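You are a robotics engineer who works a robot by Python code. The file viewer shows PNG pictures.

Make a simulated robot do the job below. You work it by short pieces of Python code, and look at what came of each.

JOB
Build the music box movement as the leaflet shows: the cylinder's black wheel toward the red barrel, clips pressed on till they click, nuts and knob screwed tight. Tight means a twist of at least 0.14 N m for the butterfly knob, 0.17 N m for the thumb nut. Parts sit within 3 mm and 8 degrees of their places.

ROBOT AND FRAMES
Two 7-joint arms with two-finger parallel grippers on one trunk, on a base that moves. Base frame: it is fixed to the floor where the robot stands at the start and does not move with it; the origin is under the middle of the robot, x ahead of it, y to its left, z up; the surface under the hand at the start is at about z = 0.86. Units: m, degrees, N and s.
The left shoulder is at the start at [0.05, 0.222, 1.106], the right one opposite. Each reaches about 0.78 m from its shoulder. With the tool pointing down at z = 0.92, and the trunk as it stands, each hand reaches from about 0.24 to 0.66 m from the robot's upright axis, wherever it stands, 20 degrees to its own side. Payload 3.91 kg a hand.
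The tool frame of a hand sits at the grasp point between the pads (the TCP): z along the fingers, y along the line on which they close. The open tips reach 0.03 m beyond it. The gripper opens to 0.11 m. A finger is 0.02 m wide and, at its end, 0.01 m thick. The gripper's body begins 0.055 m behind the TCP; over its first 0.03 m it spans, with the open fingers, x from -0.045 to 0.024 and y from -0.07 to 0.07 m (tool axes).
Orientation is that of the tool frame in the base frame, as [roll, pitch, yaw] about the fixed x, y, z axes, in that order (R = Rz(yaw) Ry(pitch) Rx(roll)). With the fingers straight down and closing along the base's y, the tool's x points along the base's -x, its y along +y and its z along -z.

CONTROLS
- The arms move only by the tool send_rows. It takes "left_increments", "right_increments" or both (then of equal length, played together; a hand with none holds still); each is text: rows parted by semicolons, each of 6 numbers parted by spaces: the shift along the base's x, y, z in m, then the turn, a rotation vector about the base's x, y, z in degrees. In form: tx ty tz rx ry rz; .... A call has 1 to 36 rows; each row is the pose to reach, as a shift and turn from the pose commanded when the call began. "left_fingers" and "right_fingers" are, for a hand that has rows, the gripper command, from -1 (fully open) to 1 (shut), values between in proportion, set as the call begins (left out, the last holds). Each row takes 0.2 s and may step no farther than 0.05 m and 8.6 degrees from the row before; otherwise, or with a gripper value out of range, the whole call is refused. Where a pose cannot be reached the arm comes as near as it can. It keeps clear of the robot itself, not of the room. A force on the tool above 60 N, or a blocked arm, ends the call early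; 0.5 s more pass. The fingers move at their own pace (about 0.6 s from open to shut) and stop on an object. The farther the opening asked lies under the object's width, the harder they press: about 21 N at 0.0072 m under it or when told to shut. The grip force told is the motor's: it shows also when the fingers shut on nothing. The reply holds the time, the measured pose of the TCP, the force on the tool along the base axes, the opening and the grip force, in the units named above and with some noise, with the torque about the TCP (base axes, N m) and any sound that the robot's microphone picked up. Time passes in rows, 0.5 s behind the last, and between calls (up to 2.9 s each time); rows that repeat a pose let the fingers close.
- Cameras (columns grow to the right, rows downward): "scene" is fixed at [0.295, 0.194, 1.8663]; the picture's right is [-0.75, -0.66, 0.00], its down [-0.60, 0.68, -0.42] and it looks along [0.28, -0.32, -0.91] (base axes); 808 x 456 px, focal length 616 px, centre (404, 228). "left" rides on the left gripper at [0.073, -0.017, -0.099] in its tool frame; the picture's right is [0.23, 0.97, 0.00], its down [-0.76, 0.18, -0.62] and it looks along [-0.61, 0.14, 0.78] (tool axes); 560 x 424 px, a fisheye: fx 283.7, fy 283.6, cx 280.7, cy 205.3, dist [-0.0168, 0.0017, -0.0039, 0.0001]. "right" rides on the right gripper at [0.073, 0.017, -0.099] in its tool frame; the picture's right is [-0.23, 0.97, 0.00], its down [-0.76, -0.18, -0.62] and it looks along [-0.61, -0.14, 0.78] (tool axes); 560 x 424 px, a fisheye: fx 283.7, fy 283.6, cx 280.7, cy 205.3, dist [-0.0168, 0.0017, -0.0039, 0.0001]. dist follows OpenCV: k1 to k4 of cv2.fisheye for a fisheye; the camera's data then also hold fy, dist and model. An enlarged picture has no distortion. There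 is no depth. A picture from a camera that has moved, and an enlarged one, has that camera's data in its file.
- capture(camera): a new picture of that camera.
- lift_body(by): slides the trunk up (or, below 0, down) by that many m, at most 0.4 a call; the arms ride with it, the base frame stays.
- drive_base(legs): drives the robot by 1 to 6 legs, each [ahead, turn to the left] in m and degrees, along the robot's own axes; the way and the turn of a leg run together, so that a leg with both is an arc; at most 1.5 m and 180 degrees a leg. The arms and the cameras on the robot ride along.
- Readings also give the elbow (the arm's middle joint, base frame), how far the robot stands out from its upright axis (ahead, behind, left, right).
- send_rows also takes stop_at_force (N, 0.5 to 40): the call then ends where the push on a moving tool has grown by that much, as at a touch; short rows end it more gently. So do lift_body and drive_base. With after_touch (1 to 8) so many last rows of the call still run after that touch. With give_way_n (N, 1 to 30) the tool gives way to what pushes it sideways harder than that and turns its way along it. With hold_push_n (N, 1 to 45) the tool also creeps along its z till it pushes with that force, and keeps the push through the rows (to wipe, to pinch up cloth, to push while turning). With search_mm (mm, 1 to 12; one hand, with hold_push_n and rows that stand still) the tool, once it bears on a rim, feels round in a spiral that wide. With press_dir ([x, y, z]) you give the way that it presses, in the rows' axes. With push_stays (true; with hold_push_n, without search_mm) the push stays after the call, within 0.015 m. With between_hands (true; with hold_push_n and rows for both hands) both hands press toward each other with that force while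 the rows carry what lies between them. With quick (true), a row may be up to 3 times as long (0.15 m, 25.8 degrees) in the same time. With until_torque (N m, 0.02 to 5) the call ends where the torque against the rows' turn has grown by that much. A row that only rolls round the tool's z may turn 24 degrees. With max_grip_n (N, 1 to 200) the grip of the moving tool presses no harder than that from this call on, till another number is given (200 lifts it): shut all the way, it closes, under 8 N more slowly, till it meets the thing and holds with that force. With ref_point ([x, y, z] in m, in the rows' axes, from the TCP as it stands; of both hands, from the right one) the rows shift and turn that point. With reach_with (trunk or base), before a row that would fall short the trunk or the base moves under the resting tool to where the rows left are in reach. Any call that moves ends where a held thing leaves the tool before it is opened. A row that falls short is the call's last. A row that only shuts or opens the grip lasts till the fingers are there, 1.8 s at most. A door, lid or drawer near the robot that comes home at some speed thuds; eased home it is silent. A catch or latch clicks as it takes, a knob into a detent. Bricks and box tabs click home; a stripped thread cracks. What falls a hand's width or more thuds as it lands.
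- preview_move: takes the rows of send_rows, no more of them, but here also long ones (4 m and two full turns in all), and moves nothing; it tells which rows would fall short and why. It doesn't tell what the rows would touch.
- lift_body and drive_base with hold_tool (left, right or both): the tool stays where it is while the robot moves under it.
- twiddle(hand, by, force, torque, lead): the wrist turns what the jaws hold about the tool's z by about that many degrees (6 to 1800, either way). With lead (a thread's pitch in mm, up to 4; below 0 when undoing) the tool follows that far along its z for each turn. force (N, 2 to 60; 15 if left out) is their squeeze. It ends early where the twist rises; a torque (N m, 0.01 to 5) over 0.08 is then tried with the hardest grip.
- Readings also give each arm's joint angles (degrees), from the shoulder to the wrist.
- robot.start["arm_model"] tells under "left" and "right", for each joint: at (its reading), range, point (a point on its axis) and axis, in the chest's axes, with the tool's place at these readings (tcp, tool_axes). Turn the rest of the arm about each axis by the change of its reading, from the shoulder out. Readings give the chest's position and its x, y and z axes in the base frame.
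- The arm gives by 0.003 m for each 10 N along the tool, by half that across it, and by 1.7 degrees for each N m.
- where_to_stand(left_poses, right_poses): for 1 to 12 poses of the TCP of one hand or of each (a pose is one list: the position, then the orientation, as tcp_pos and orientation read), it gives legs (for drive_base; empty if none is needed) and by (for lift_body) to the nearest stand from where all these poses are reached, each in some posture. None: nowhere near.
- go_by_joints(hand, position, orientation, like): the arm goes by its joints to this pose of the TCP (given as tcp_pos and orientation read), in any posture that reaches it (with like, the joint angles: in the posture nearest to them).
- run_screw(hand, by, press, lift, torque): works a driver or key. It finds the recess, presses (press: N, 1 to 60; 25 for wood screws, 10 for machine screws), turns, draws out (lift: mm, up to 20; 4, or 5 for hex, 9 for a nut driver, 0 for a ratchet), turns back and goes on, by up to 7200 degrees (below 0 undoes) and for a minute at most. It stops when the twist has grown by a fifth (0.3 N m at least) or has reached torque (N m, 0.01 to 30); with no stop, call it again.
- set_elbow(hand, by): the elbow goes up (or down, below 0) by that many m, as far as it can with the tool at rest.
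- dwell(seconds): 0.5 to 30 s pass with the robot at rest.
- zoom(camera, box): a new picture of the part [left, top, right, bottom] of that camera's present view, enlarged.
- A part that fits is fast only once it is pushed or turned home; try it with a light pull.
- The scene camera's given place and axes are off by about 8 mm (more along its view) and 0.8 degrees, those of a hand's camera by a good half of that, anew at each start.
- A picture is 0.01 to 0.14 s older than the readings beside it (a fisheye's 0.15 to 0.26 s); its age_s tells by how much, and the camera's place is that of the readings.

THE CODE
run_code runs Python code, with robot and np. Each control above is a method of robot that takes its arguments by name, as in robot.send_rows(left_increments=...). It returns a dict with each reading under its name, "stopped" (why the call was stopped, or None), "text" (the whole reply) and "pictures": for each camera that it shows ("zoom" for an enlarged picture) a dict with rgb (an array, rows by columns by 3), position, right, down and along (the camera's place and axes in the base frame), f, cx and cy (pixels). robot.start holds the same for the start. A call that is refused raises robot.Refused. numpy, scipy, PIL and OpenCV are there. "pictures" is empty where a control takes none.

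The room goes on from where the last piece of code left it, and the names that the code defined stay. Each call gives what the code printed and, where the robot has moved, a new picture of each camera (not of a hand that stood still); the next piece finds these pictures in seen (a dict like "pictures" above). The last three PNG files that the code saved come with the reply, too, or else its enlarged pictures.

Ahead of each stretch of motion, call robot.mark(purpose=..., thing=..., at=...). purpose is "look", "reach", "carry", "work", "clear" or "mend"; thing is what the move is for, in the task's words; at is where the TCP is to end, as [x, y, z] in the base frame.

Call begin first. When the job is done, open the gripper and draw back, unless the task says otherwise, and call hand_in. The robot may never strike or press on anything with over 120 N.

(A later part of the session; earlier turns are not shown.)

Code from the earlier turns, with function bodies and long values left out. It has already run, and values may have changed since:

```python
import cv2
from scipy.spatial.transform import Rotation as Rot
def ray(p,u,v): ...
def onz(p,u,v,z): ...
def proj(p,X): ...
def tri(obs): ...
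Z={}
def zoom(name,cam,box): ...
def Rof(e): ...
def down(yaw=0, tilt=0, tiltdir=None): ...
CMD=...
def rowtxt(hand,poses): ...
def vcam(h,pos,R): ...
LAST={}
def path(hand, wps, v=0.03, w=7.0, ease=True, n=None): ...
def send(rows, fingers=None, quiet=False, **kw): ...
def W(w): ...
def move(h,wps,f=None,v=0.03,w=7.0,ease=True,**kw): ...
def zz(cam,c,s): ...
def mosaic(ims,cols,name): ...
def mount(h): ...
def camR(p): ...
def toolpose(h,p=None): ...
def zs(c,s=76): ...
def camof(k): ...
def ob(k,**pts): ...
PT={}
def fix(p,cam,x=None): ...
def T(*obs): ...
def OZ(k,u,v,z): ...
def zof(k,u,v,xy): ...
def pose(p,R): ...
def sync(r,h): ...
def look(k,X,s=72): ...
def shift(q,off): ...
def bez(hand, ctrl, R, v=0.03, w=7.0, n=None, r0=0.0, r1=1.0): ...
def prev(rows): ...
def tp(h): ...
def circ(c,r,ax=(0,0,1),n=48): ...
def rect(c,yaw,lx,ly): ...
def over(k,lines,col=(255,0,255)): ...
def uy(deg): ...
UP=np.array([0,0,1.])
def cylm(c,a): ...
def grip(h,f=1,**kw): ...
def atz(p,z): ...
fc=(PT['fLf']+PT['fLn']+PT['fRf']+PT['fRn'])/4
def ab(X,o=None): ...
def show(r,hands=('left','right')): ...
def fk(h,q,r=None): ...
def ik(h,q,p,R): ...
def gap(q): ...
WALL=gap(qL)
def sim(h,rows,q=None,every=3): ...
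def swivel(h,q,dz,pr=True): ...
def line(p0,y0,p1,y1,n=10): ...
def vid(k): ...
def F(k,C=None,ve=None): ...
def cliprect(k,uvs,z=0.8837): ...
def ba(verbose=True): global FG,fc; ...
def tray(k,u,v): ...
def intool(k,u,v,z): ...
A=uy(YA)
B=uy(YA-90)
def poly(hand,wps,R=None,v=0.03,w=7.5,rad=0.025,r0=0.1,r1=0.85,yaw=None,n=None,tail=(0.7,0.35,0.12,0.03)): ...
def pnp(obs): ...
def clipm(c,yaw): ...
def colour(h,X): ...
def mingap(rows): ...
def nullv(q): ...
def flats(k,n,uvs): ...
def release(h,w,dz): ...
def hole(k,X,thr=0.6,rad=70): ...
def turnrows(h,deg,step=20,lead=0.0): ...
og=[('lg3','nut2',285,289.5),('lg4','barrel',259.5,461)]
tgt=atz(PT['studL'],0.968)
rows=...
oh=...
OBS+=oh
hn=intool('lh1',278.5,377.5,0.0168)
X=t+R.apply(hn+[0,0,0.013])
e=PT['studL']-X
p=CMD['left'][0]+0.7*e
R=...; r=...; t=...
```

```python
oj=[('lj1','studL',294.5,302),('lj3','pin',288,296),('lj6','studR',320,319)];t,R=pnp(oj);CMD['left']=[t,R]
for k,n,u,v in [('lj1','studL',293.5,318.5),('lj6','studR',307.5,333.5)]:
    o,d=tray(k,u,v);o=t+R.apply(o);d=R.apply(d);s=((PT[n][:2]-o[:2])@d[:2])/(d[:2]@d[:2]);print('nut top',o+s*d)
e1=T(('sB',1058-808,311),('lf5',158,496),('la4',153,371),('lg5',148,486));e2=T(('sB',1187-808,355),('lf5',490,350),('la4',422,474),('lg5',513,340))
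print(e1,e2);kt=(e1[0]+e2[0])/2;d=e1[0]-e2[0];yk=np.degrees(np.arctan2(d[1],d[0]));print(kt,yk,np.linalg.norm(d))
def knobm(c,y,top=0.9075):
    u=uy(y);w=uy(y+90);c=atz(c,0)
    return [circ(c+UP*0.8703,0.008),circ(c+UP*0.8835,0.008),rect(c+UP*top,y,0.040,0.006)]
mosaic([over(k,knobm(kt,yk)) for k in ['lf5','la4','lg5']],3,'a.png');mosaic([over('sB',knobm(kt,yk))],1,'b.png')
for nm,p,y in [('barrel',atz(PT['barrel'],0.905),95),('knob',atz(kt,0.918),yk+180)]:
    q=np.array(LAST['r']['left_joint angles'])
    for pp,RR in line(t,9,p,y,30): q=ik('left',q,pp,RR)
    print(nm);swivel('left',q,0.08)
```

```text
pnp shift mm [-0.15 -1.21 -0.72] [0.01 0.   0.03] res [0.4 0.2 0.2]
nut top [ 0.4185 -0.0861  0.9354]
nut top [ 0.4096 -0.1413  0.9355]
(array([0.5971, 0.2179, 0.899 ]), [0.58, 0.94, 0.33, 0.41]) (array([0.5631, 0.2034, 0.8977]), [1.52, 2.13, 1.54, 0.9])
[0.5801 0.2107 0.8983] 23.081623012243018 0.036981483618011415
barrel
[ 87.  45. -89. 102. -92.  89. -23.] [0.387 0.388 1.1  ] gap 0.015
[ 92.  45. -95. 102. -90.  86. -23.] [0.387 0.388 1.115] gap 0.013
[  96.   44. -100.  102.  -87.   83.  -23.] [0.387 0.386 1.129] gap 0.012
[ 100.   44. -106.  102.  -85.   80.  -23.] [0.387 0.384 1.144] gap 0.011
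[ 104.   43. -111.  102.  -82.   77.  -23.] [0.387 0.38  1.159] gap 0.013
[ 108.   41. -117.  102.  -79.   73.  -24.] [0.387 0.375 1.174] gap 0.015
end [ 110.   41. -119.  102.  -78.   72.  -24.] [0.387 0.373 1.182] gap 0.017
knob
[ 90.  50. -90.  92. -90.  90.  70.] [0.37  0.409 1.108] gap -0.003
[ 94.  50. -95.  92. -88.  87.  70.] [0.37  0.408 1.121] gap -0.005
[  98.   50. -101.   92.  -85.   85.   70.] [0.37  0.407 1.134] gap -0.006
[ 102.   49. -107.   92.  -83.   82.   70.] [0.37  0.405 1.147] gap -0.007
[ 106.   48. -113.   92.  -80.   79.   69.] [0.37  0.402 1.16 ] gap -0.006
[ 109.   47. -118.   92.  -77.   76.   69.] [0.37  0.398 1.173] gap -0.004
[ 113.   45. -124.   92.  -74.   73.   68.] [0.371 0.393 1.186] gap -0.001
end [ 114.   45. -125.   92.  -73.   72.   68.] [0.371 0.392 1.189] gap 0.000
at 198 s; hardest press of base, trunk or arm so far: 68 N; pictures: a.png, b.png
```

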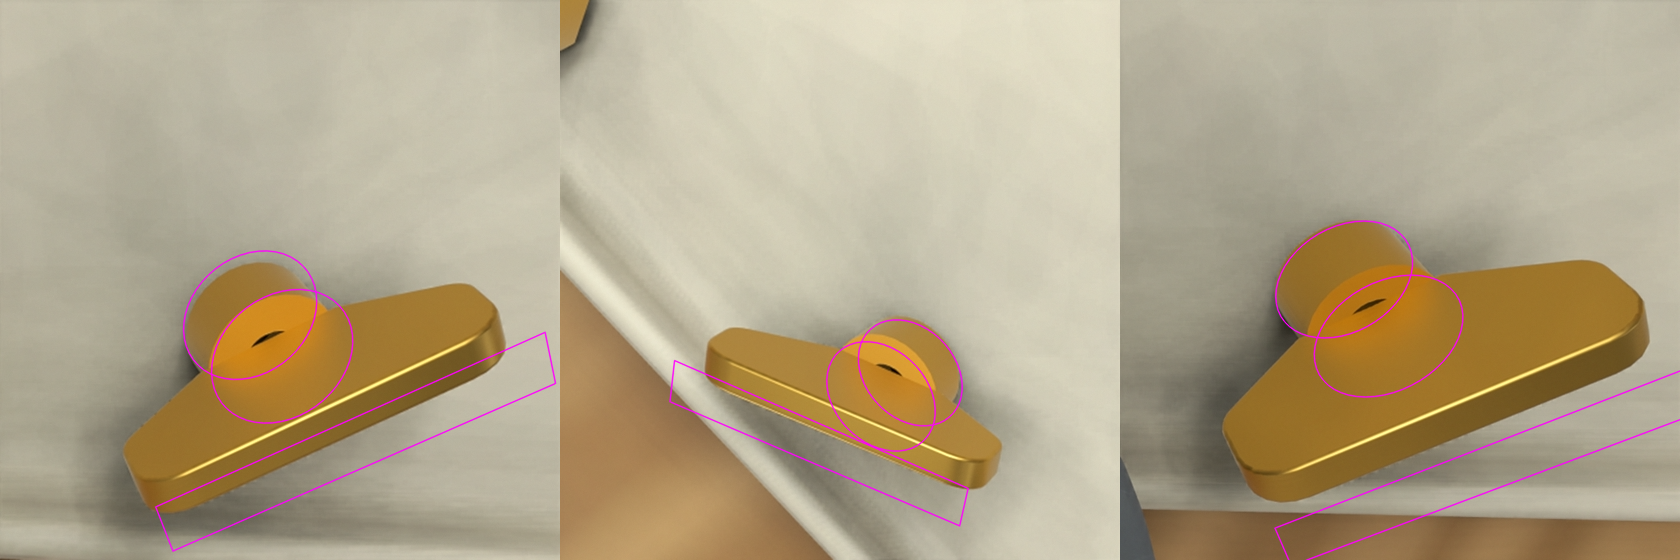

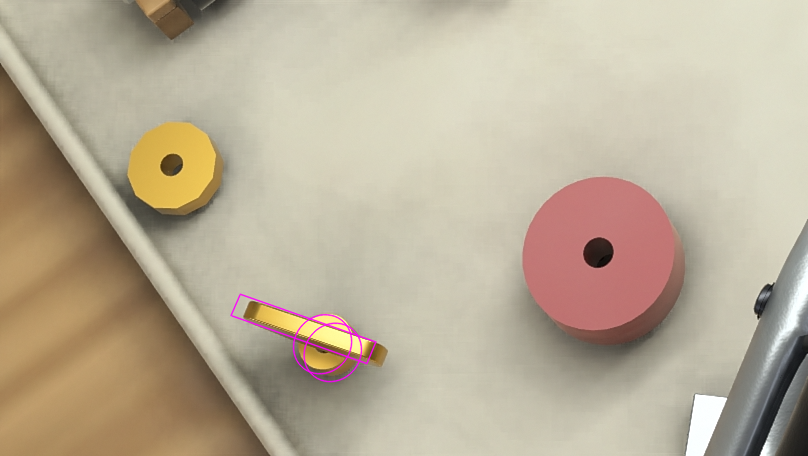

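```python
p,R=CMD['left']
robot.mark(purpose='clear',thing='thumb nut',at=list(atz(p,0.995)))
r=send({'left':poly('left',[atz(p,0.995)],down(9),v=0.02,tail=(0.6,0.2))})
robot.mark(purpose='reach',thing='red barrel',at=list(atz(PT['barrel'],0.905)))
r=robot.drive_base(legs=[[-0.06,0]]);show(r);print(r['robot x, y, heading'],r['chest position'])
t,R=toolpose('left');print(t,CMD['left'][0]-0.06*uy(-5))
```

```text
t 199.3 stopped: None | L elbow [0.4409, 0.201, 1.1471] wall gap 0.189 | R elbow [0.229, -0.4979, 1.1276] gap 0.110 chest z 1.1095
  left pos [0.4175, -0.0865, 0.9947] ori [-179.7, 0.1, -171.2] F [0.5, -0.6, -0.5] T [0.02, 0.02, -0.01] w 0.0377 g 0.0 q [96.3, 6.3, -82.1, 98.9, -82.5, 97.2, -72.6]
  > left joints allow a turn about the tool's z of: [100.0, -250.0]
  > hardest press of base, trunk or arm so far: 68 N
  > stops so far: 2
t 200.5 stopped: None | L elbow [0.3805, 0.2056, 1.1434] wall gap 0.194 | R elbow [0.1691, -0.4956, 1.1266] gap 0.103 chest z 1.1085
  left pos [0.3607, -0.081, 0.9944] ori [-179.7, 0.1, -171.2] F [-0.1, -1.2, 0.0] T [-0.01, 0.0, 0.0] w 0.0377 g 0.1 q [96.3, 6.3, -82.1, 98.8, -82.5, 97.3, -72.7]
  right pos [0.3902, -0.3355, 1.0306] ori [-180.0, -0.1, 90.2] F [-0.9, 0.2, -0.3] T [-0.04, -0.03, 0.0] w 0.0374 g 0.1 q [94.8, 64.1, -74.1, 107.5, -81.4, 108.5, -50.1]
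  > hardest press of base, trunk or arm so far: 68 N
  > stops so far: 2
[0.0163, -0.001, -4.8] [0.0156, 0.0005, 1.1085]
[ 0.3593 -0.0819  0.9968] [ 0.3582 -0.0808  0.995 ]
at 201 s; hardest press of base, trunk or arm so far: 68 N; pictures: scene, right, left
```

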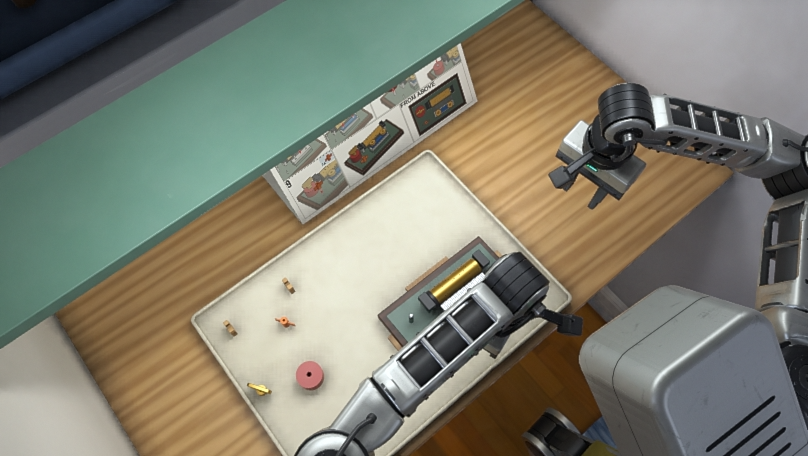

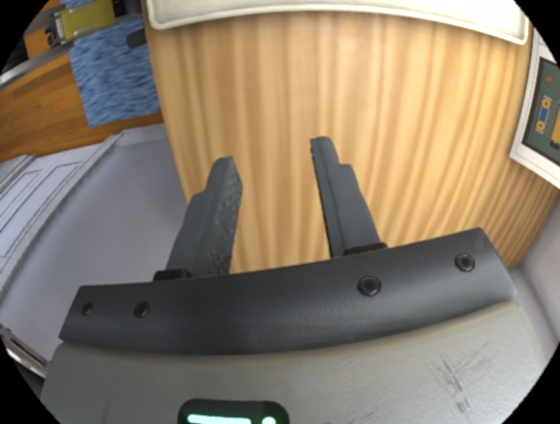

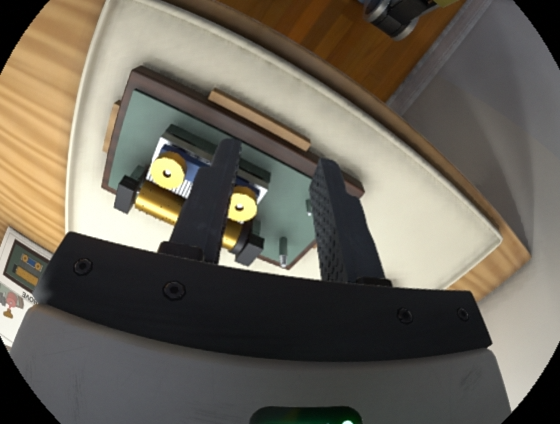

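```python
CMD['left'][0]=CMD['left'][0]-0.06*uy(-5)+[0.0005,0,0];CMD['right'][0]=CMD['right'][0]-0.06*uy(-5)
CMD['left'][1]=Rot.from_rotvec(0.6*(R*CMD['left'][1].inv()).as_rotvec())*CMD['left'][1]
gB=atz(PT['barrel'],0.906)
rows={'left':poly('left',[atz(gB,0.985),atz(gB,0.93)],down(81),r0=0.05,r1=0.85,rad=0.04)}
assert mingap(rows['left'])>0.025;prev(rows)
r=send(rows,{'left':W(0.064)});print('gap',WALL-gap(r['left_joint angles']));tp('left')
mosaic([look('lk1',PT['barrel'],110),look('lk2',PT['fan'],60),look('lk3',kt-0.012*UP,70)],3,'a.png')
```

```text
min wall gap 0.049 q min [ 90.   8. -88.  84. -90.  92. -74.] max [ 96.  37. -82. 100. -82.  98. -46.]
every row is in reach
t 203.9 stopped: None | L elbow [0.3462, 0.3609, 1.1048] wall gap 0.046 | R elbow [0.1691, -0.4956, 1.1266] gap 0.103 chest z 1.1085
  left pos [0.5405, 0.1432, 0.9281] ori [-180.0, 0.1, -99.1] F [0.1, -1.3, 0.1] T [0.01, -0.02, 0.01] w 0.0638 g 0.1 q [89.2, 37.2, -86.8, 84.9, -91.1, 92.7, -46.5]
  > left joints allow a turn about the tool's z of: [120.0, -220.0]
  > hardest press of base, trunk or arm so far: 68 N
  > stops so far: 2
gap 0.04853840850691554
left true [0.5398 0.1431 0.9298] yaw,ry,rx [80.9  -0.18  0.15] cmd err mm [ 1.41  0.36 -0.21] [ 0.15 -0.18 -0.1 ]
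lk1 f 1357.3 {'barrel': (281.5, 293.3)}
lk2 f 1333.2 {'fan': (320.5, 310.7)}
lk3 f 2071.0 {}
at 204 s; hardest press of base, trunk or arm so far: 68 N; pictures: scene, left, a.png
```

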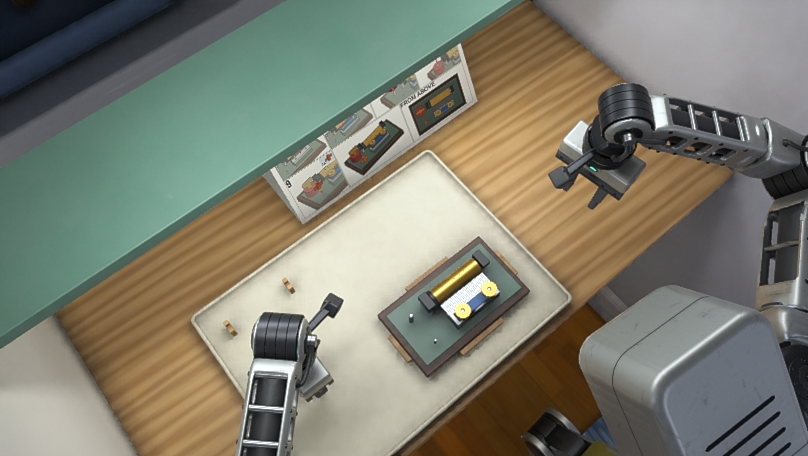

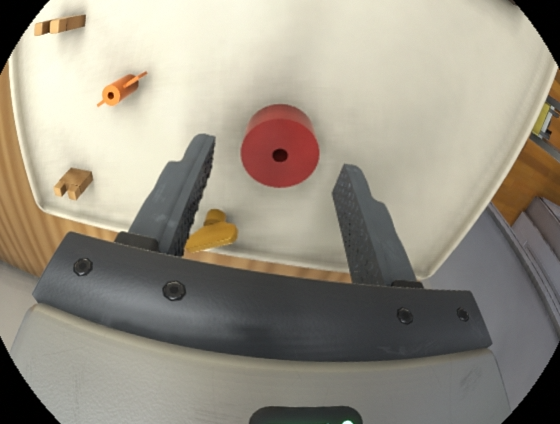

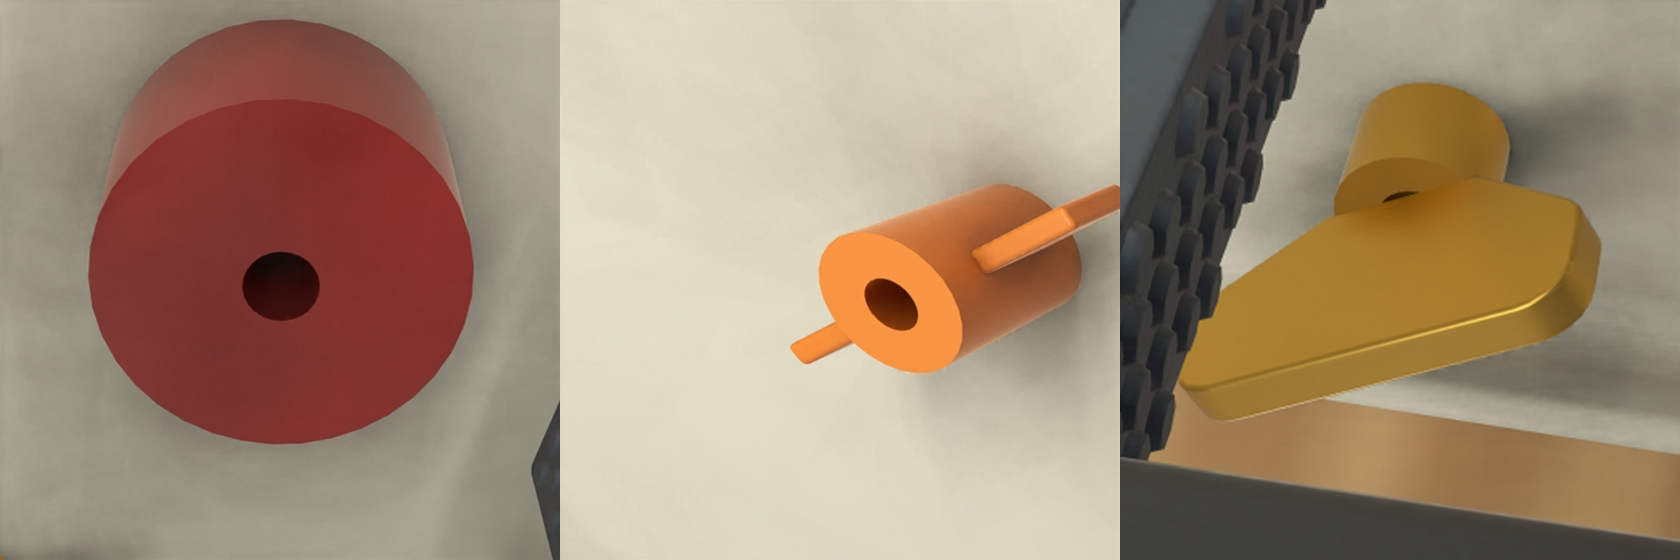

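```python
ok=[('lk1','barrel',281,286),('lk2','fan',331,304.5)];t,R=pnp(ok);print(t,CMD['left'][0]);OBS+=ok
zt=t[2]-PT['barrel'][2];print('dia',np.linalg.norm(intool('lk1',89,280,zt)-intool('lk1',473,280,zt)),np.linalg.norm(intool('lk1',242.5,286,zt)-intool('lk1',320,286,zt)))
CMD['left'][0]=0.25*CMD['left'][0]+0.75*t
r=send({'left':poly('left',[gB],down(81),v=0.012,tail=(0.6,0.2,0.05))},quiet=True)
px=colour('left',PT['barrel']+0.01*A);print(px);assert px[0]>1.5*px[1]
r=grip('left');tp('left')
mosaic([look('lk4',PT['barrel'],120),look('lk5',PT['fan'],60)],2,'a.png')
```

```text
pnp shift mm [-0.05  0.03  1.64] [-0.01 -0.03  0.04] res [0.2 0.2]
[0.5398 0.1431 0.9314] [0.5384 0.1427 0.93  ]
dia 0.041784200210406436 0.008459009573663124
[117  53  49]
t 206.4 stopped: None | L elbow [0.3484, 0.3617, 1.0963] wall gap 0.045 | R elbow [0.1691, -0.4956, 1.1266] gap 0.103 chest z 1.1085
  left pos [0.5382, 0.143, 0.9044] ori [-179.9, 0.1, -99.1] F [-0.5, 1.2, 0.5] T [0.02, -0.02, -0.02] w 0.0416 g 21.6 q [86.7, 37.3, -87.8, 85.4, -92.9, 90.0, -46.0]
  > left joints allow a turn about the tool's z of: [120.0, -220.0]
  > hardest press of base, trunk or arm so far: 68 N
  > stops so far: 2
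left true [0.5363 0.143  0.9056] yaw,ry,rx [80.91 -0.28  0.15] cmd err mm [-2.14  0.26 -0.42] [ 0.15 -0.28 -0.09]
lk4 f 1261.8 {'barrel': (284.8, 285.1)}
lk5 f 1135.3 {'fan': (327.0, 313.6)}
at 206 s; hardest press of base, trunk or arm so far: 68 N; pictures: scene, left, a.png
```

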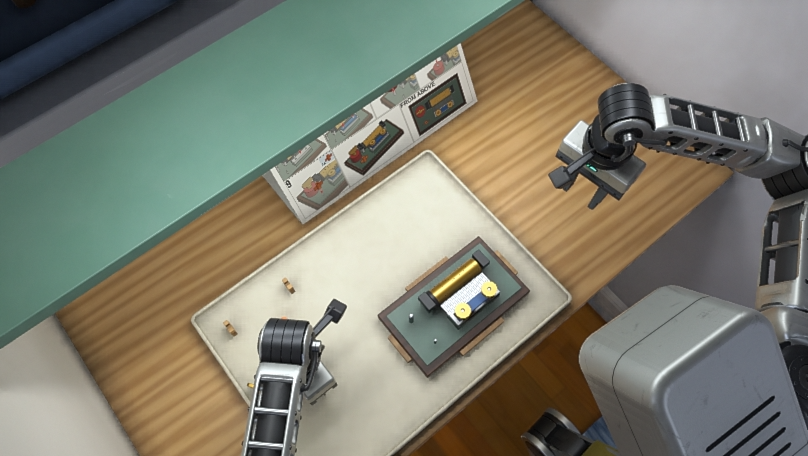

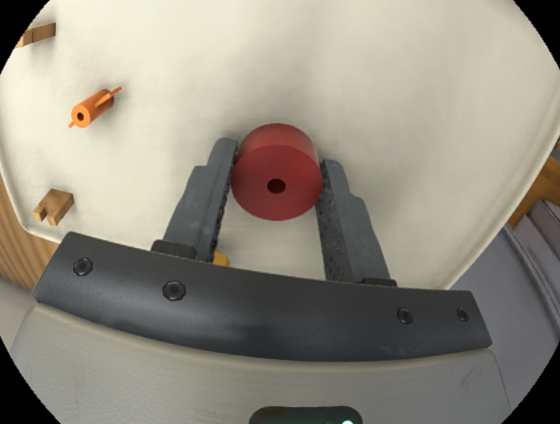

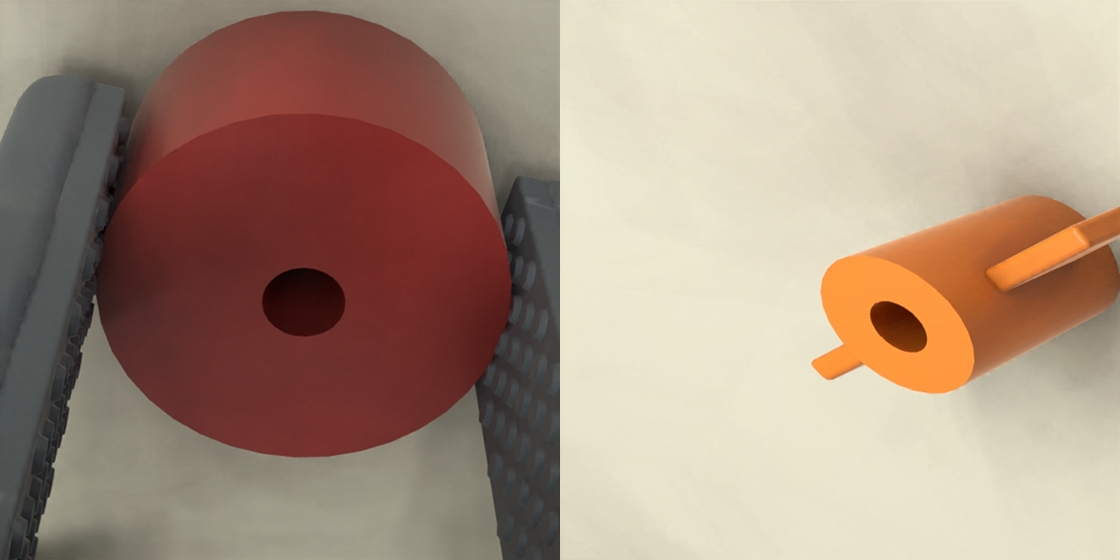

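```python
t,R=pnp([('lk4','barrel',303.5,301.5),('lk5','fan',339,326.5)]);hb=intool('lk4',303.5,301.5,t[2]-PT['barrel'][2]);print(t,hb)
CMD['left'][0]=0.4*CMD['left'][0]+0.6*t;CMD['left'][1]=Rot.from_rotvec(0.6*(R*CMD['left'][1].inv()).as_rotvec())*CMD['left'][1]
R=down(81);tgt=atz(PT['arbor']-R.apply(hb),0.965);p=CMD['left'][0]
rows={'left':poly('left',[p+[0,-0.002,0.03],[0.52,0.09,0.976],atz(tgt,0.976),tgt],R,rad=0.035,tail=(0.8,0.6,0.4,0.2,0.08,0.03))}
assert mingap(rows['left'])>0.025;prev(rows)
robot.mark(purpose='carry',thing='red barrel',at=list(atz(tgt,0.927)))
r=send(rows);t,R=tp('left');print(ab(t),ab(PT['arbor']))
mosaic([look('ll1',PT['arbor']+0.025*UP,120),look('ll3',PT['pin'],50),look('ll4',PT['studL'],60),look('ll5',PT['gNL'],56)],2,'a.png')
```

```text
pnp shift mm [ 1.96 -0.58 -1.78] [-0.01 -0.02  0.05] res [0.2 0.2]
[0.5382 0.1424 0.9038] [-0.0004 -0.0001  0.0095]
min wall gap 0.049 q min [ 88.  14. -87.  83. -92.  91. -46.] max [ 94.  37. -85.  86. -87.  97. -24.]
every row is in reach
t 209.3 stopped: None | L elbow [0.3814, 0.2451, 1.1303] wall gap 0.155 | R elbow [0.1701, -0.4962, 1.1275] gap 0.102 chest z 1.1086
  left pos [0.4753, -0.0295, 0.9658] ori [179.9, -0.2, -99.2] F [-0.3, -0.3, -0.1] T [-0.01, 0.02, -0.01] w 0.0416 g 20.9 q [93.7, 13.7, -86.2, 83.6, -86.9, 94.9, -24.0]
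  > left joints allow a turn about the tool's z of: [140.0, -200.0]
  > hardest press of base, trunk or arm so far: 68 N
  > stops so far: 2
left true [ 0.4744 -0.029   0.9665] yaw,ry,rx [80.91 -0.   -0.16] cmd err mm [-1.06 -0.07  1.49] [-0.16 -0.   -0.09]
[ 91.45  -3.07 966.49] [ 92.06  -1.95 926.1 ]
ll1 f 1259.1 {'arbor': (287.2, 174.6)}
ll3 f 2089.0 {'gNL': (276.8, 544.9), 'pin': (268.9, 290.2)}
ll4 f 1558.0 {'studL': (247.7, 313.4)}
ll5 f 2089.0 {'gNL': (267.6, 286.8), 'pin': (259.7, 32.1)}
at 209 s; hardest press of base, trunk or arm so far: 68 N; pictures: scene, left, a.png
```

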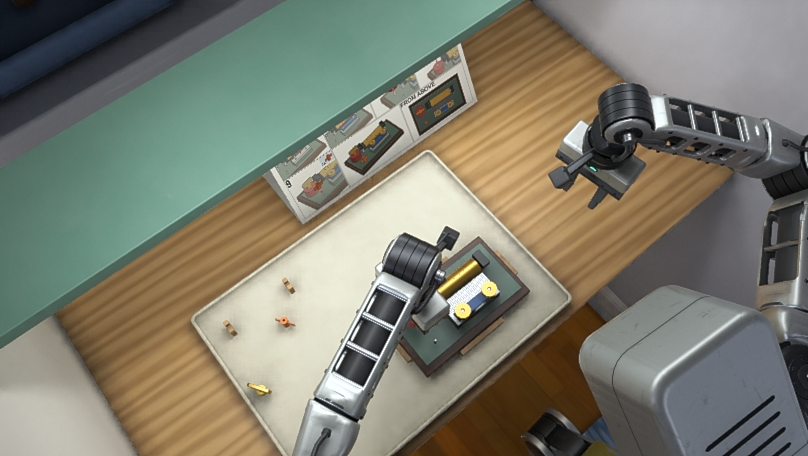

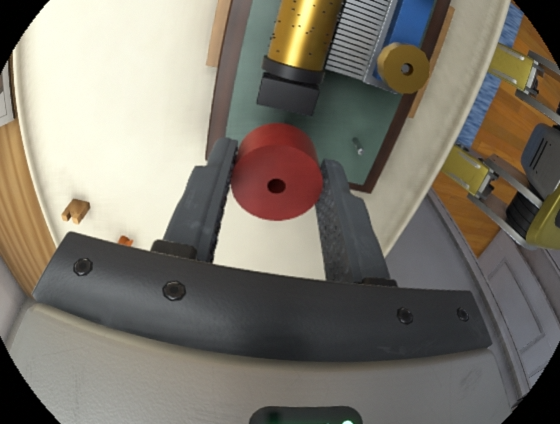

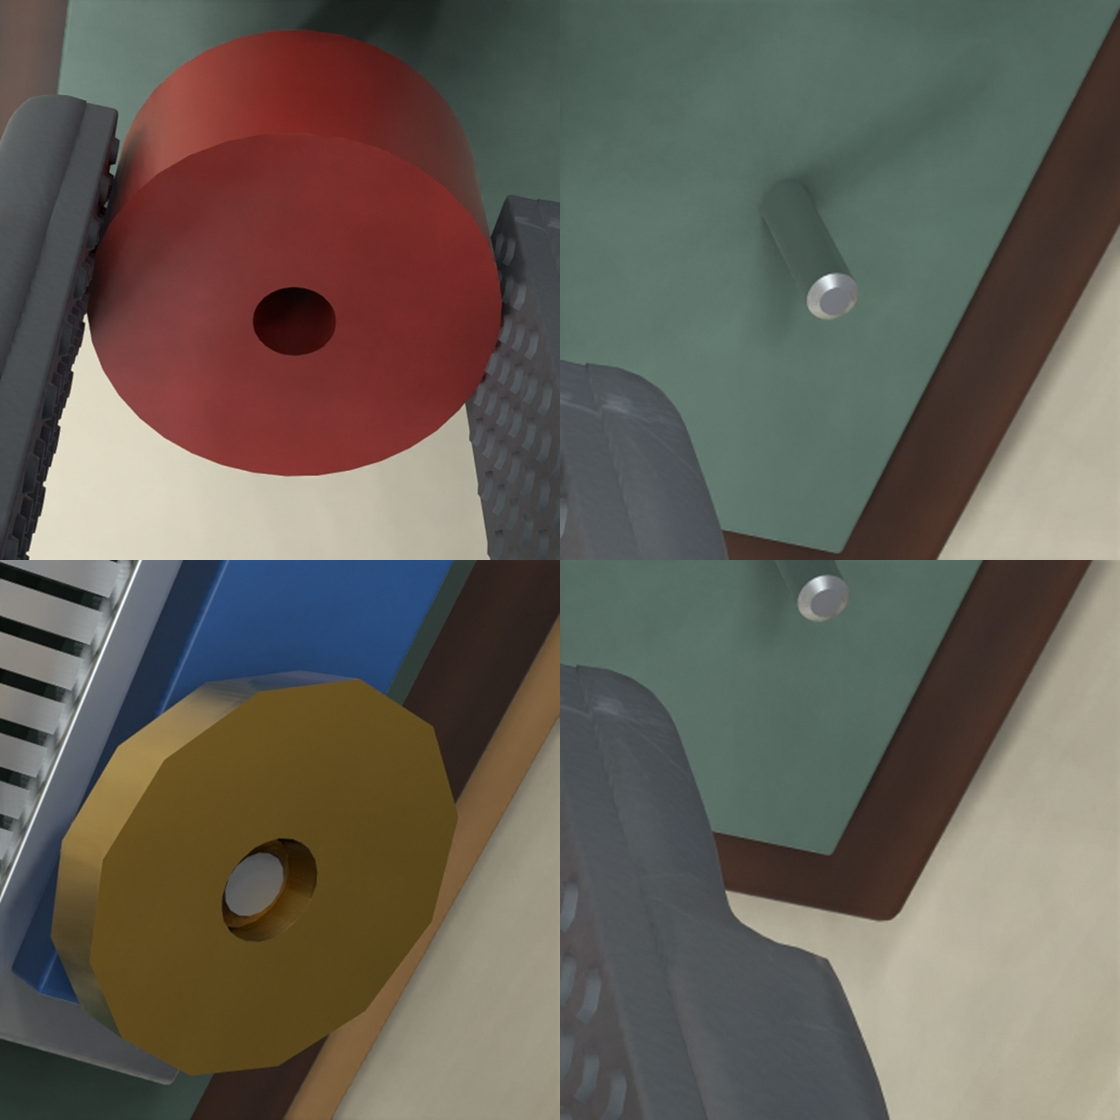

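```python
ol=[('ll3','pin',273.5,298.5),('ll4','studL',254.5,324),('ll5','gNL',271.5,295.5)];t,R=pnp(ol);OBS+=ol
hb=intool('ll1',294.5,321,0.0095);print(hb);X=t+R.apply(hb+[0,0,0.0243]);print(ab(X),ab(PT['arbor']),ab(CMD['left'][0]))
e=PT['arbor']-X;e[2]=0;assert np.linalg.norm(e)<0.002
CMD['left'][0][2]=t[2];p=CMD['left'][0]+0.7*e;R=CMD['left'][1]
r=send({'left':[(atz(p,z),R) for z in [0.963,0.960,0.956,0.953,0.950,0.947,0.942,0.937,0.932,0.929,0.927,0.9255,0.924]]},stop_at_force=3);t,R=tp('left');print(ab(t))
mosaic([look('lm1',t-0.012*UP,120),look('lm3',PT['pin'],50),look('lm4',PT['studL'],60),look('lm5',PT['gNL'],56)],2,'a.png')
```

```text
pnp shift mm [ 0.41 -0.48 -0.57] [-0.01 -0.    0.04] res [0.5 0.3 0.3]
[-0.0004 -0.      0.0095]
[ 91.38  -2.56 932.12] [ 92.06  -1.95 926.1 ] [ 91.69  -2.03 965.  ]
t 212.1 stopped: stopped in row 11 (left hand): the force on the tool changed by as much as was asked; the commanded pose now lies on the row's line, as far along as the tool got | L elbow [0.3817, 0.2459, 1.1107] wall gap 0.154 | R elbow [0.1701, -0.4962, 1.1275] gap 0.102 chest z 1.1086
  left pos [0.475, -0.0297, 0.9302] ori [179.9, -0.2, -99.2] F [-1.1, -1.0, -1.2] T [-0.05, 0.02, -0.02] w 0.0416 g 20.6 q [90.3, 14.0, -88.4, 84.1, -89.8, 91.6, -24.0]
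  > left joints allow a turn about the tool's z of: [140.0, -190.0]
  > hardest press of base, trunk or arm so far: 68 N
  > stops so far: 2
  > stopped in row 11 (left hand): the force on the tool changed by as much as was asked; the commanded pose now lies on the row's line, as far along as the tool got
left true [ 0.4741 -0.0297  0.9316] yaw,ry,rx [80.95  0.06 -0.16] cmd err mm [0. 0. 0.] [0. 0. 0.]
[ 90.72  -3.2  931.6 ]
lm1 f 1263.1 {'arbor': (265.5, 330.1)}
lm3 f 2089.0 {'gNL': (253.3, 525.5), 'pin': (268.8, 284.7)}
lm4 f 1411.5 {'studL': (236.5, 314.8)}
lm5 f 2089.0 {'gNL': (269.9, 278.6), 'pin': (285.4, 37.8)}
at 212 s; hardest press of base, trunk or arm so far: 68 N; pictures: scene, left, a.png
```

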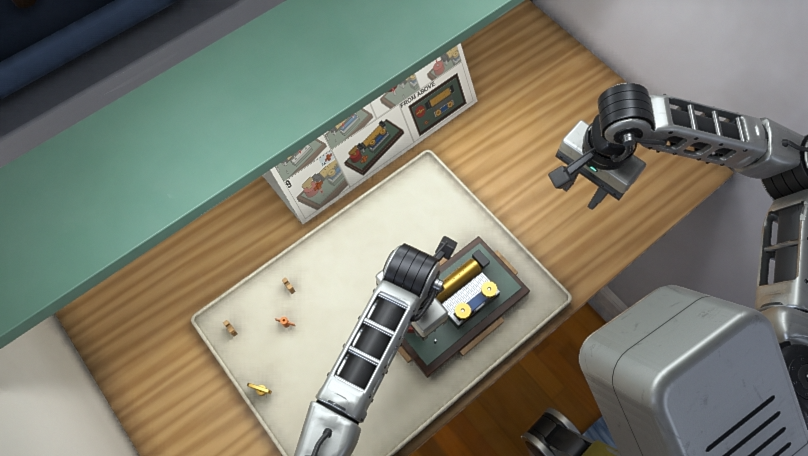

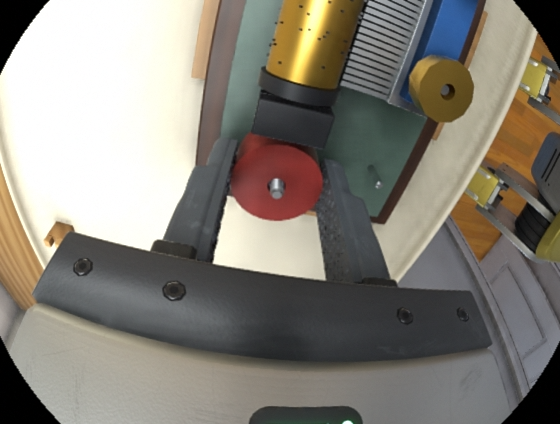

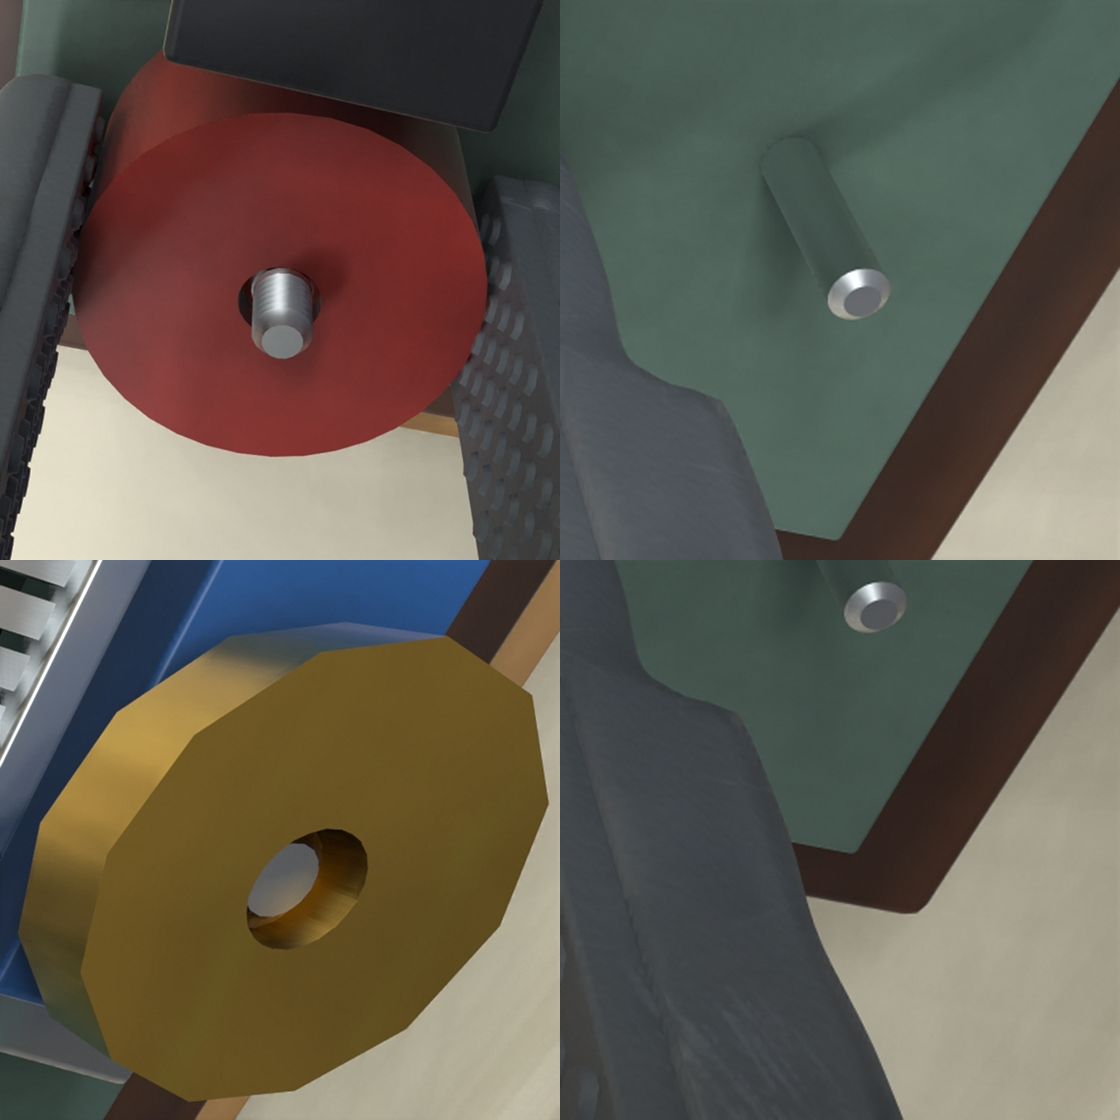

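```python
om=[('lm1','arbor',283,342),('lm3','pin',302.5,299.5),('lm4','studL',283,320),('lm5','gNL',296,294)];t,R=pnp(om);print(t,ab(t+R.apply(hb+[0,0,0.0243])),PT['gNL'][2])
CMD['left']=[t,R];e=PT['arbor']-t-R.apply(hb+[0,0,0.012]);e[2]=0;print(e)
r=send({'left':[(atz(t+e,t[2]-d),R) for d in [0.001,0.002,0.003,0.004,0.005]]},stop_at_force=5);t,R=tp('left')
mosaic([look('lm1',t-0.012*UP,120),look('lm3',PT['pin'],50),look('lm4',PT['studL'],60),look('lm5',PT['gNL'],56)],2,'a.png')
```

```text
pnp shift mm [ 1.68  0.21 -2.01] [-0.03  0.03 -0.  ] res [0.3 0.3 0.2 0.3]
[ 0.4758 -0.0294  0.9296] [ 91.51  -1.6  895.78] 0.8925284807084258
[-0.0003  0.0006  0.    ]
t 213.9 stopped: stopped in row 5 (left hand): the force on the tool changed by as much as was asked; the commanded pose now lies on the row's line, as far along as the tool got | L elbow [0.381, 0.2465, 1.1097] wall gap 0.154 | R elbow [0.1701, -0.4962, 1.1275] gap 0.102 chest z 1.1086
  left pos [0.4752, -0.0299, 0.9283] ori [179.9, -0.1, -99.2] F [-1.3, -0.5, -0.4] T [0.03, -0.05, -0.03] w 0.0416 g 20.6 q [90.1, 13.9, -88.6, 84.1, -90.0, 91.4, -24.0]
  > left joints allow a turn about the tool's z of: [140.0, -190.0]
  > hardest press of base, trunk or arm so far: 68 N
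  > stops so far: 2
  > stopped in row 5 (left hand): the force on the tool changed by as much as was asked; the commanded pose now lies on the row's line, as far along as the tool got
left true [ 0.4751 -0.0297  0.9274] yaw,ry,rx [80.87  0.02 -0.14] cmd err mm [0. 0. 0.] [0. 0. 0.]
lm1 f 1263.1 {'arbor': (274.9, 361.4), 'fLn': (428.3, 15.2)}
lm3 f 2089.0 {'gNL': (246.4, 519.1), 'pin': (268.5, 281.8)}
lm4 f 1368.1 {'studL': (238.6, 312.6)}
lm5 f 2089.0 {'gNL': (269.3, 271.3), 'pin': (291.4, 34.0)}
at 214 s; hardest press of base, trunk or arm so far: 68 N; pictures: scene, a.png
```

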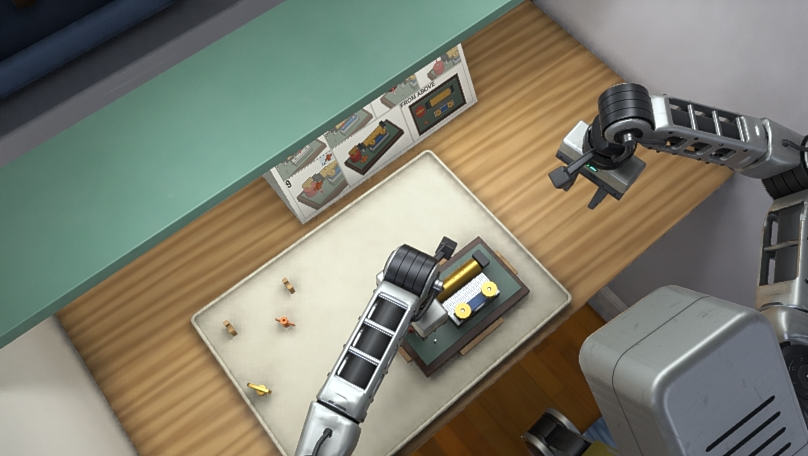

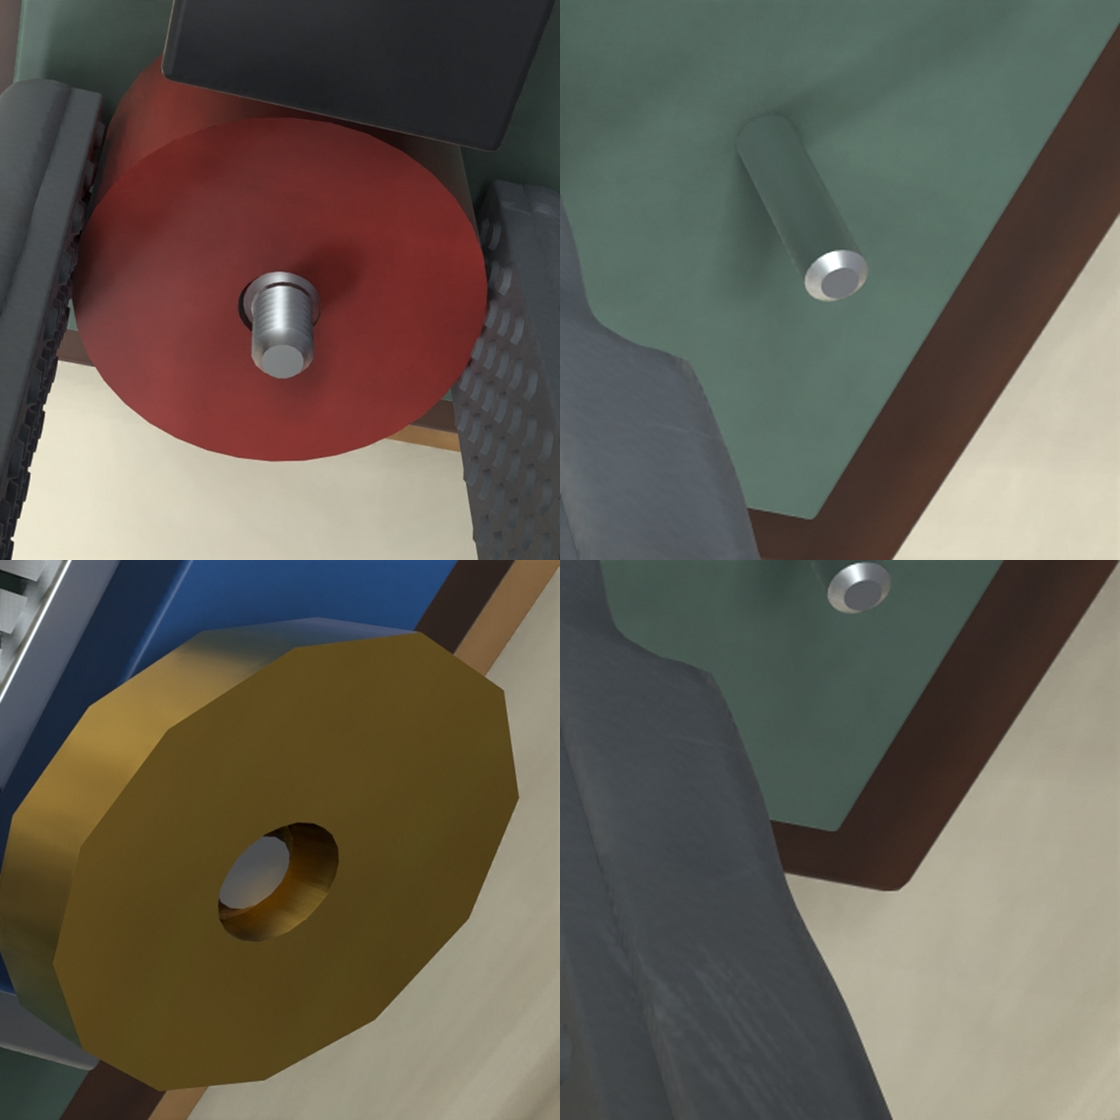

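```python
om=[('lm1','arbor',283,361),('lm3','pin',280,282),('lm4','studL',254,312),('lm5','gNL',277,272)];t,R=pnp(om);print(t,ab(t+R.apply(hb+[0,0,0.0243])))
CMD['left']=[t,R]
robot.mark(purpose='clear',thing='red barrel',at=list(t+0.035*UP))
r=release('left',0.054,0.035)
gk=atz(kt,0.9115)
rows={'left':poly('left',[CMD['left'][0]+[0.005,0.02,0.015],atz(gk,0.97),atz(gk,0.935)],down(yk+180),r0=0.03,r1=0.93,rad=0.035,w=8)}
assert mingap(rows['left'])>0.02;prev(rows)
robot.mark(purpose='reach',thing='butterfly knob',at=list(gk))
r=send(rows,{'left':W(0.02)});print('gap',WALL-gap(r['left_joint angles']));tp('left')
def knobm(c,y,z0=0.8703):
    u=uy(y);w=uy(y+90);c=atz(c,z0)
    return [circ(c,0.008),circ(c+UP*0.011,0.008),rect(c+UP*0.029,y,0.036,0.005)]
look('ln1',kt-0.012*UP,100);look('ln2',PT['fan'],60)
mosaic([over('ln1',knobm(kt,yk)),Z['ln2']['rgb']],2,'a.png');mosaic([look('sM',fc-0.02*B+0.03*A,90)],1,'b.png')
```

```text
pnp shift mm [ 0.73  0.17 -0.12] [-0.    0.02  0.07] res [0.2 0.1 0.2 0.4]
[ 0.4758 -0.0295  0.9273] [ 91.44  -1.54 893.5 ]
t 215.6 stopped: None | L elbow [0.3821, 0.2462, 1.1261] wall gap 0.154 | R elbow [0.1701, -0.4962, 1.1275] gap 0.102 chest z 1.1086
  left pos [0.4744, -0.0286, 0.9604] ori [179.9, -0.1, -99.3] F [-0.5, -0.5, -0.1] T [0.02, -0.01, 0.02] w 0.0544 g 0.0 q [93.2, 14.0, -86.3, 84.0, -87.3, 94.6, -23.9]
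  > left joints allow a turn about the tool's z of: [140.0, -190.0]
  > hardest press of base, trunk or arm so far: 68 N
  > stops so far: 2
min wall gap 0.039 q min [ 92.  14. -89.  72. -89.  92. -24.] max [ 95.  40. -86.  85. -86.  96.  61.]
every row is in reach
t 220.2 stopped: None | L elbow [0.3389, 0.3753, 1.1111] wall gap 0.033 | R elbow [0.1701, -0.4962, 1.1275] gap 0.102 chest z 1.1086
  left pos [0.5801, 0.2132, 0.9352] ori [180.0, 0.2, 23.0] F [-0.1, -0.2, -0.4] T [0.03, 0.0, -0.02] w 0.0206 g 0.0 q [90.5, 40.3, -87.7, 73.0, -90.2, 92.7, 60.9]
  > left joints allow a turn about the tool's z of: [230.0, -110.0]
  > hardest press of base, trunk or arm so far: 68 N
  > stops so far: 2
gap 0.0366640244162974
left true [0.5802 0.212  0.935 ] yaw,ry,rx [-156.82    0.17   -0.08] cmd err mm [0.04 1.29 0.04] [-0.08  0.17  0.1 ]
ln1 f 1479.3 {}
ln2 f 1699.1 {'fan': (251.6, 286.8)}
sM f 3122.4 {'arbor': (216.0, 299.5), 'fLf': (280.0, 217.7), 'fLn': (309.9, 251.8), 'fRf': (552.5, 2.1), 'fRn': (582.6, 34.2), 'gNR': (774.2, 159.9), 'pin': (339.0, 425.4), 'studL': (476.6, 276.7), 'studR': (609.8, 168.2)}
at 220 s; hardest press of base, trunk or arm so far: 68 N; pictures: scene, left, a.png, b.png
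```

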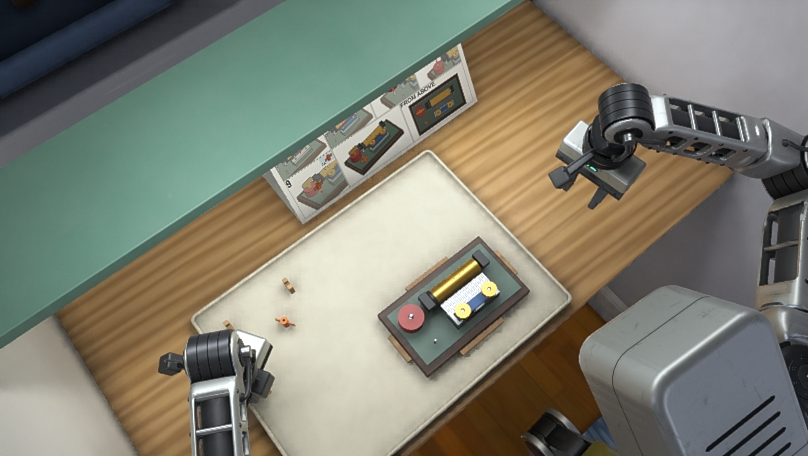

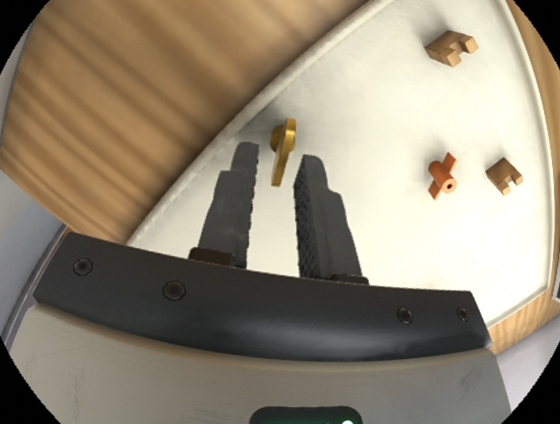

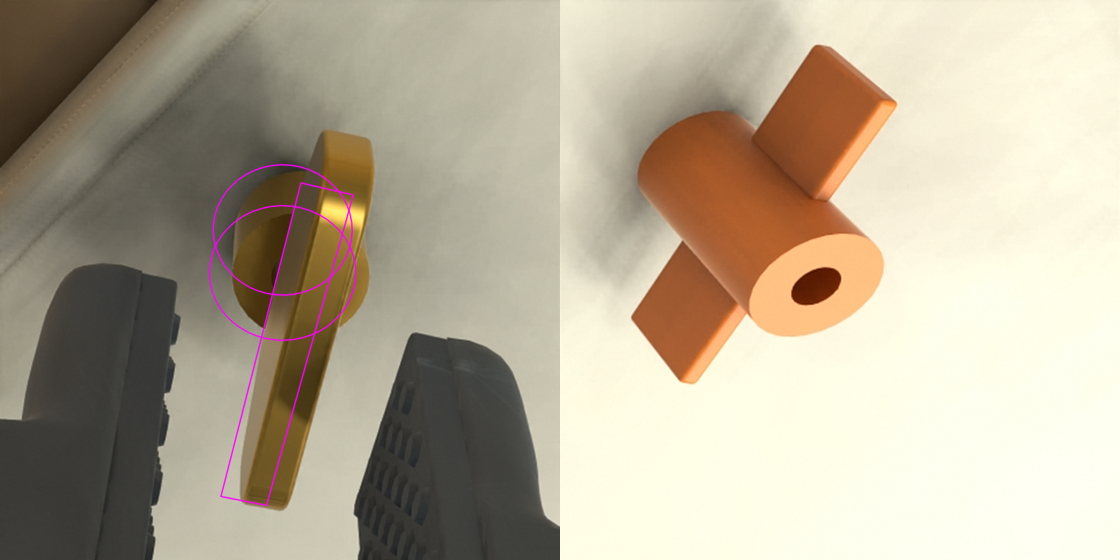

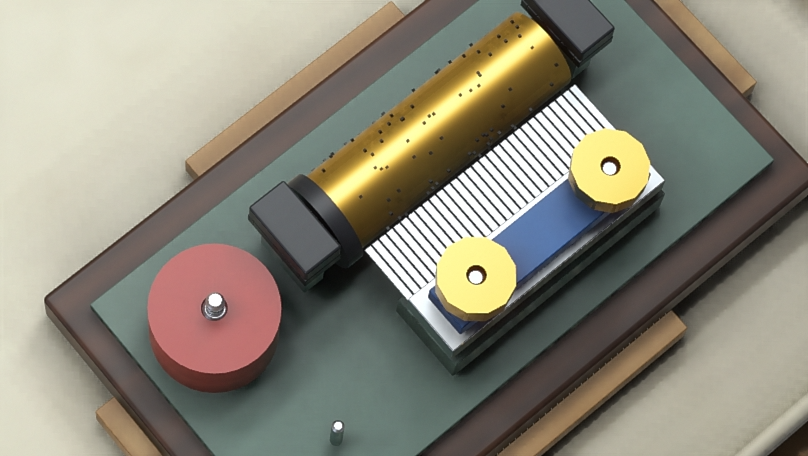

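```python
t,R=toolpose('left',Z['ln1']);kin=R.inv().apply(kt-t)+[-0.0004,0.00225,0];print(kin)
sh=CMD['left'][1].apply([kin[0],kin[1],0]);print(sh)
r=send({'left':poly('left',[gk+0.6*sh],down(yk+180),v=0.011,tail=(0.7,0.4,0.15,0.04))});print('gap',WALL-gap(r['left_joint angles']));t,R=tp('left')
def overT(k,lines):
    h=camof(k);t,R=toolpose(h,Z[k]);im=Z[k]['rgb'].copy();q=fix(Z[k],h)
    for L in lines:
        u=np.array([proj(q,t+R.apply(X)) for X in L]);cv2.polylines(im,[np.round((u-0.5)*16).astype(np.int32)],False,(255,0,255),1,cv2.LINE_AA,4)
    return im
def knobT(x,y,zb): return [circ([x,y,zb],0.0076),circ([x,y,zb-0.011],0.0076),rect([x,y,zb-0.029],0,0.036,0.005)]
look('ln3',kt-0.012*UP,110);look('ln4',PT['fan'],60);look('ln5',PT['restRn'],60)
mosaic([overT('ln3',knobT(0,0,0.0412)),Z['ln4']['rgb'],Z['ln5']['rgb']],3,'a.png')
```

```text
[-0.0008  0.0034  0.0367]
[ 0.0006 -0.0035  0.    ]
t 221.7 stopped: None | L elbow [0.3445, 0.3718, 1.0969] wall gap 0.036 | R elbow [0.1701, -0.4962, 1.1275] gap 0.102 chest z 1.1086
  left pos [0.5812, 0.2109, 0.9111] ori [180.0, 0.2, 23.0] F [0.6, 0.0, -0.1] T [0.0, 0.01, -0.01] w 0.0206 g 0.0 q [88.1, 39.9, -88.3, 72.7, -91.3, 90.1, 60.9]
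  > left joints allow a turn about the tool's z of: [230.0, -110.0]
  > hardest press of base, trunk or arm so far: 68 N
  > stops so far: 2
gap 0.03845026739094687
left true [0.5802 0.2102 0.9115] yaw,ry,rx [-156.79    0.14   -0.15] cmd err mm [-0.34  1.62 -0.04] [-0.15  0.14  0.13]
ln3 f 1369.7 {}
ln4 f 1593.1 {'fan': (249.5, 276.0)}
ln5 f 1020.5 {'restRf': (370.2, 223.7), 'restRn': (233.2, 278.4)}
at 222 s; hardest press of base, trunk or arm so far: 68 N; pictures: scene, left, a.png
```

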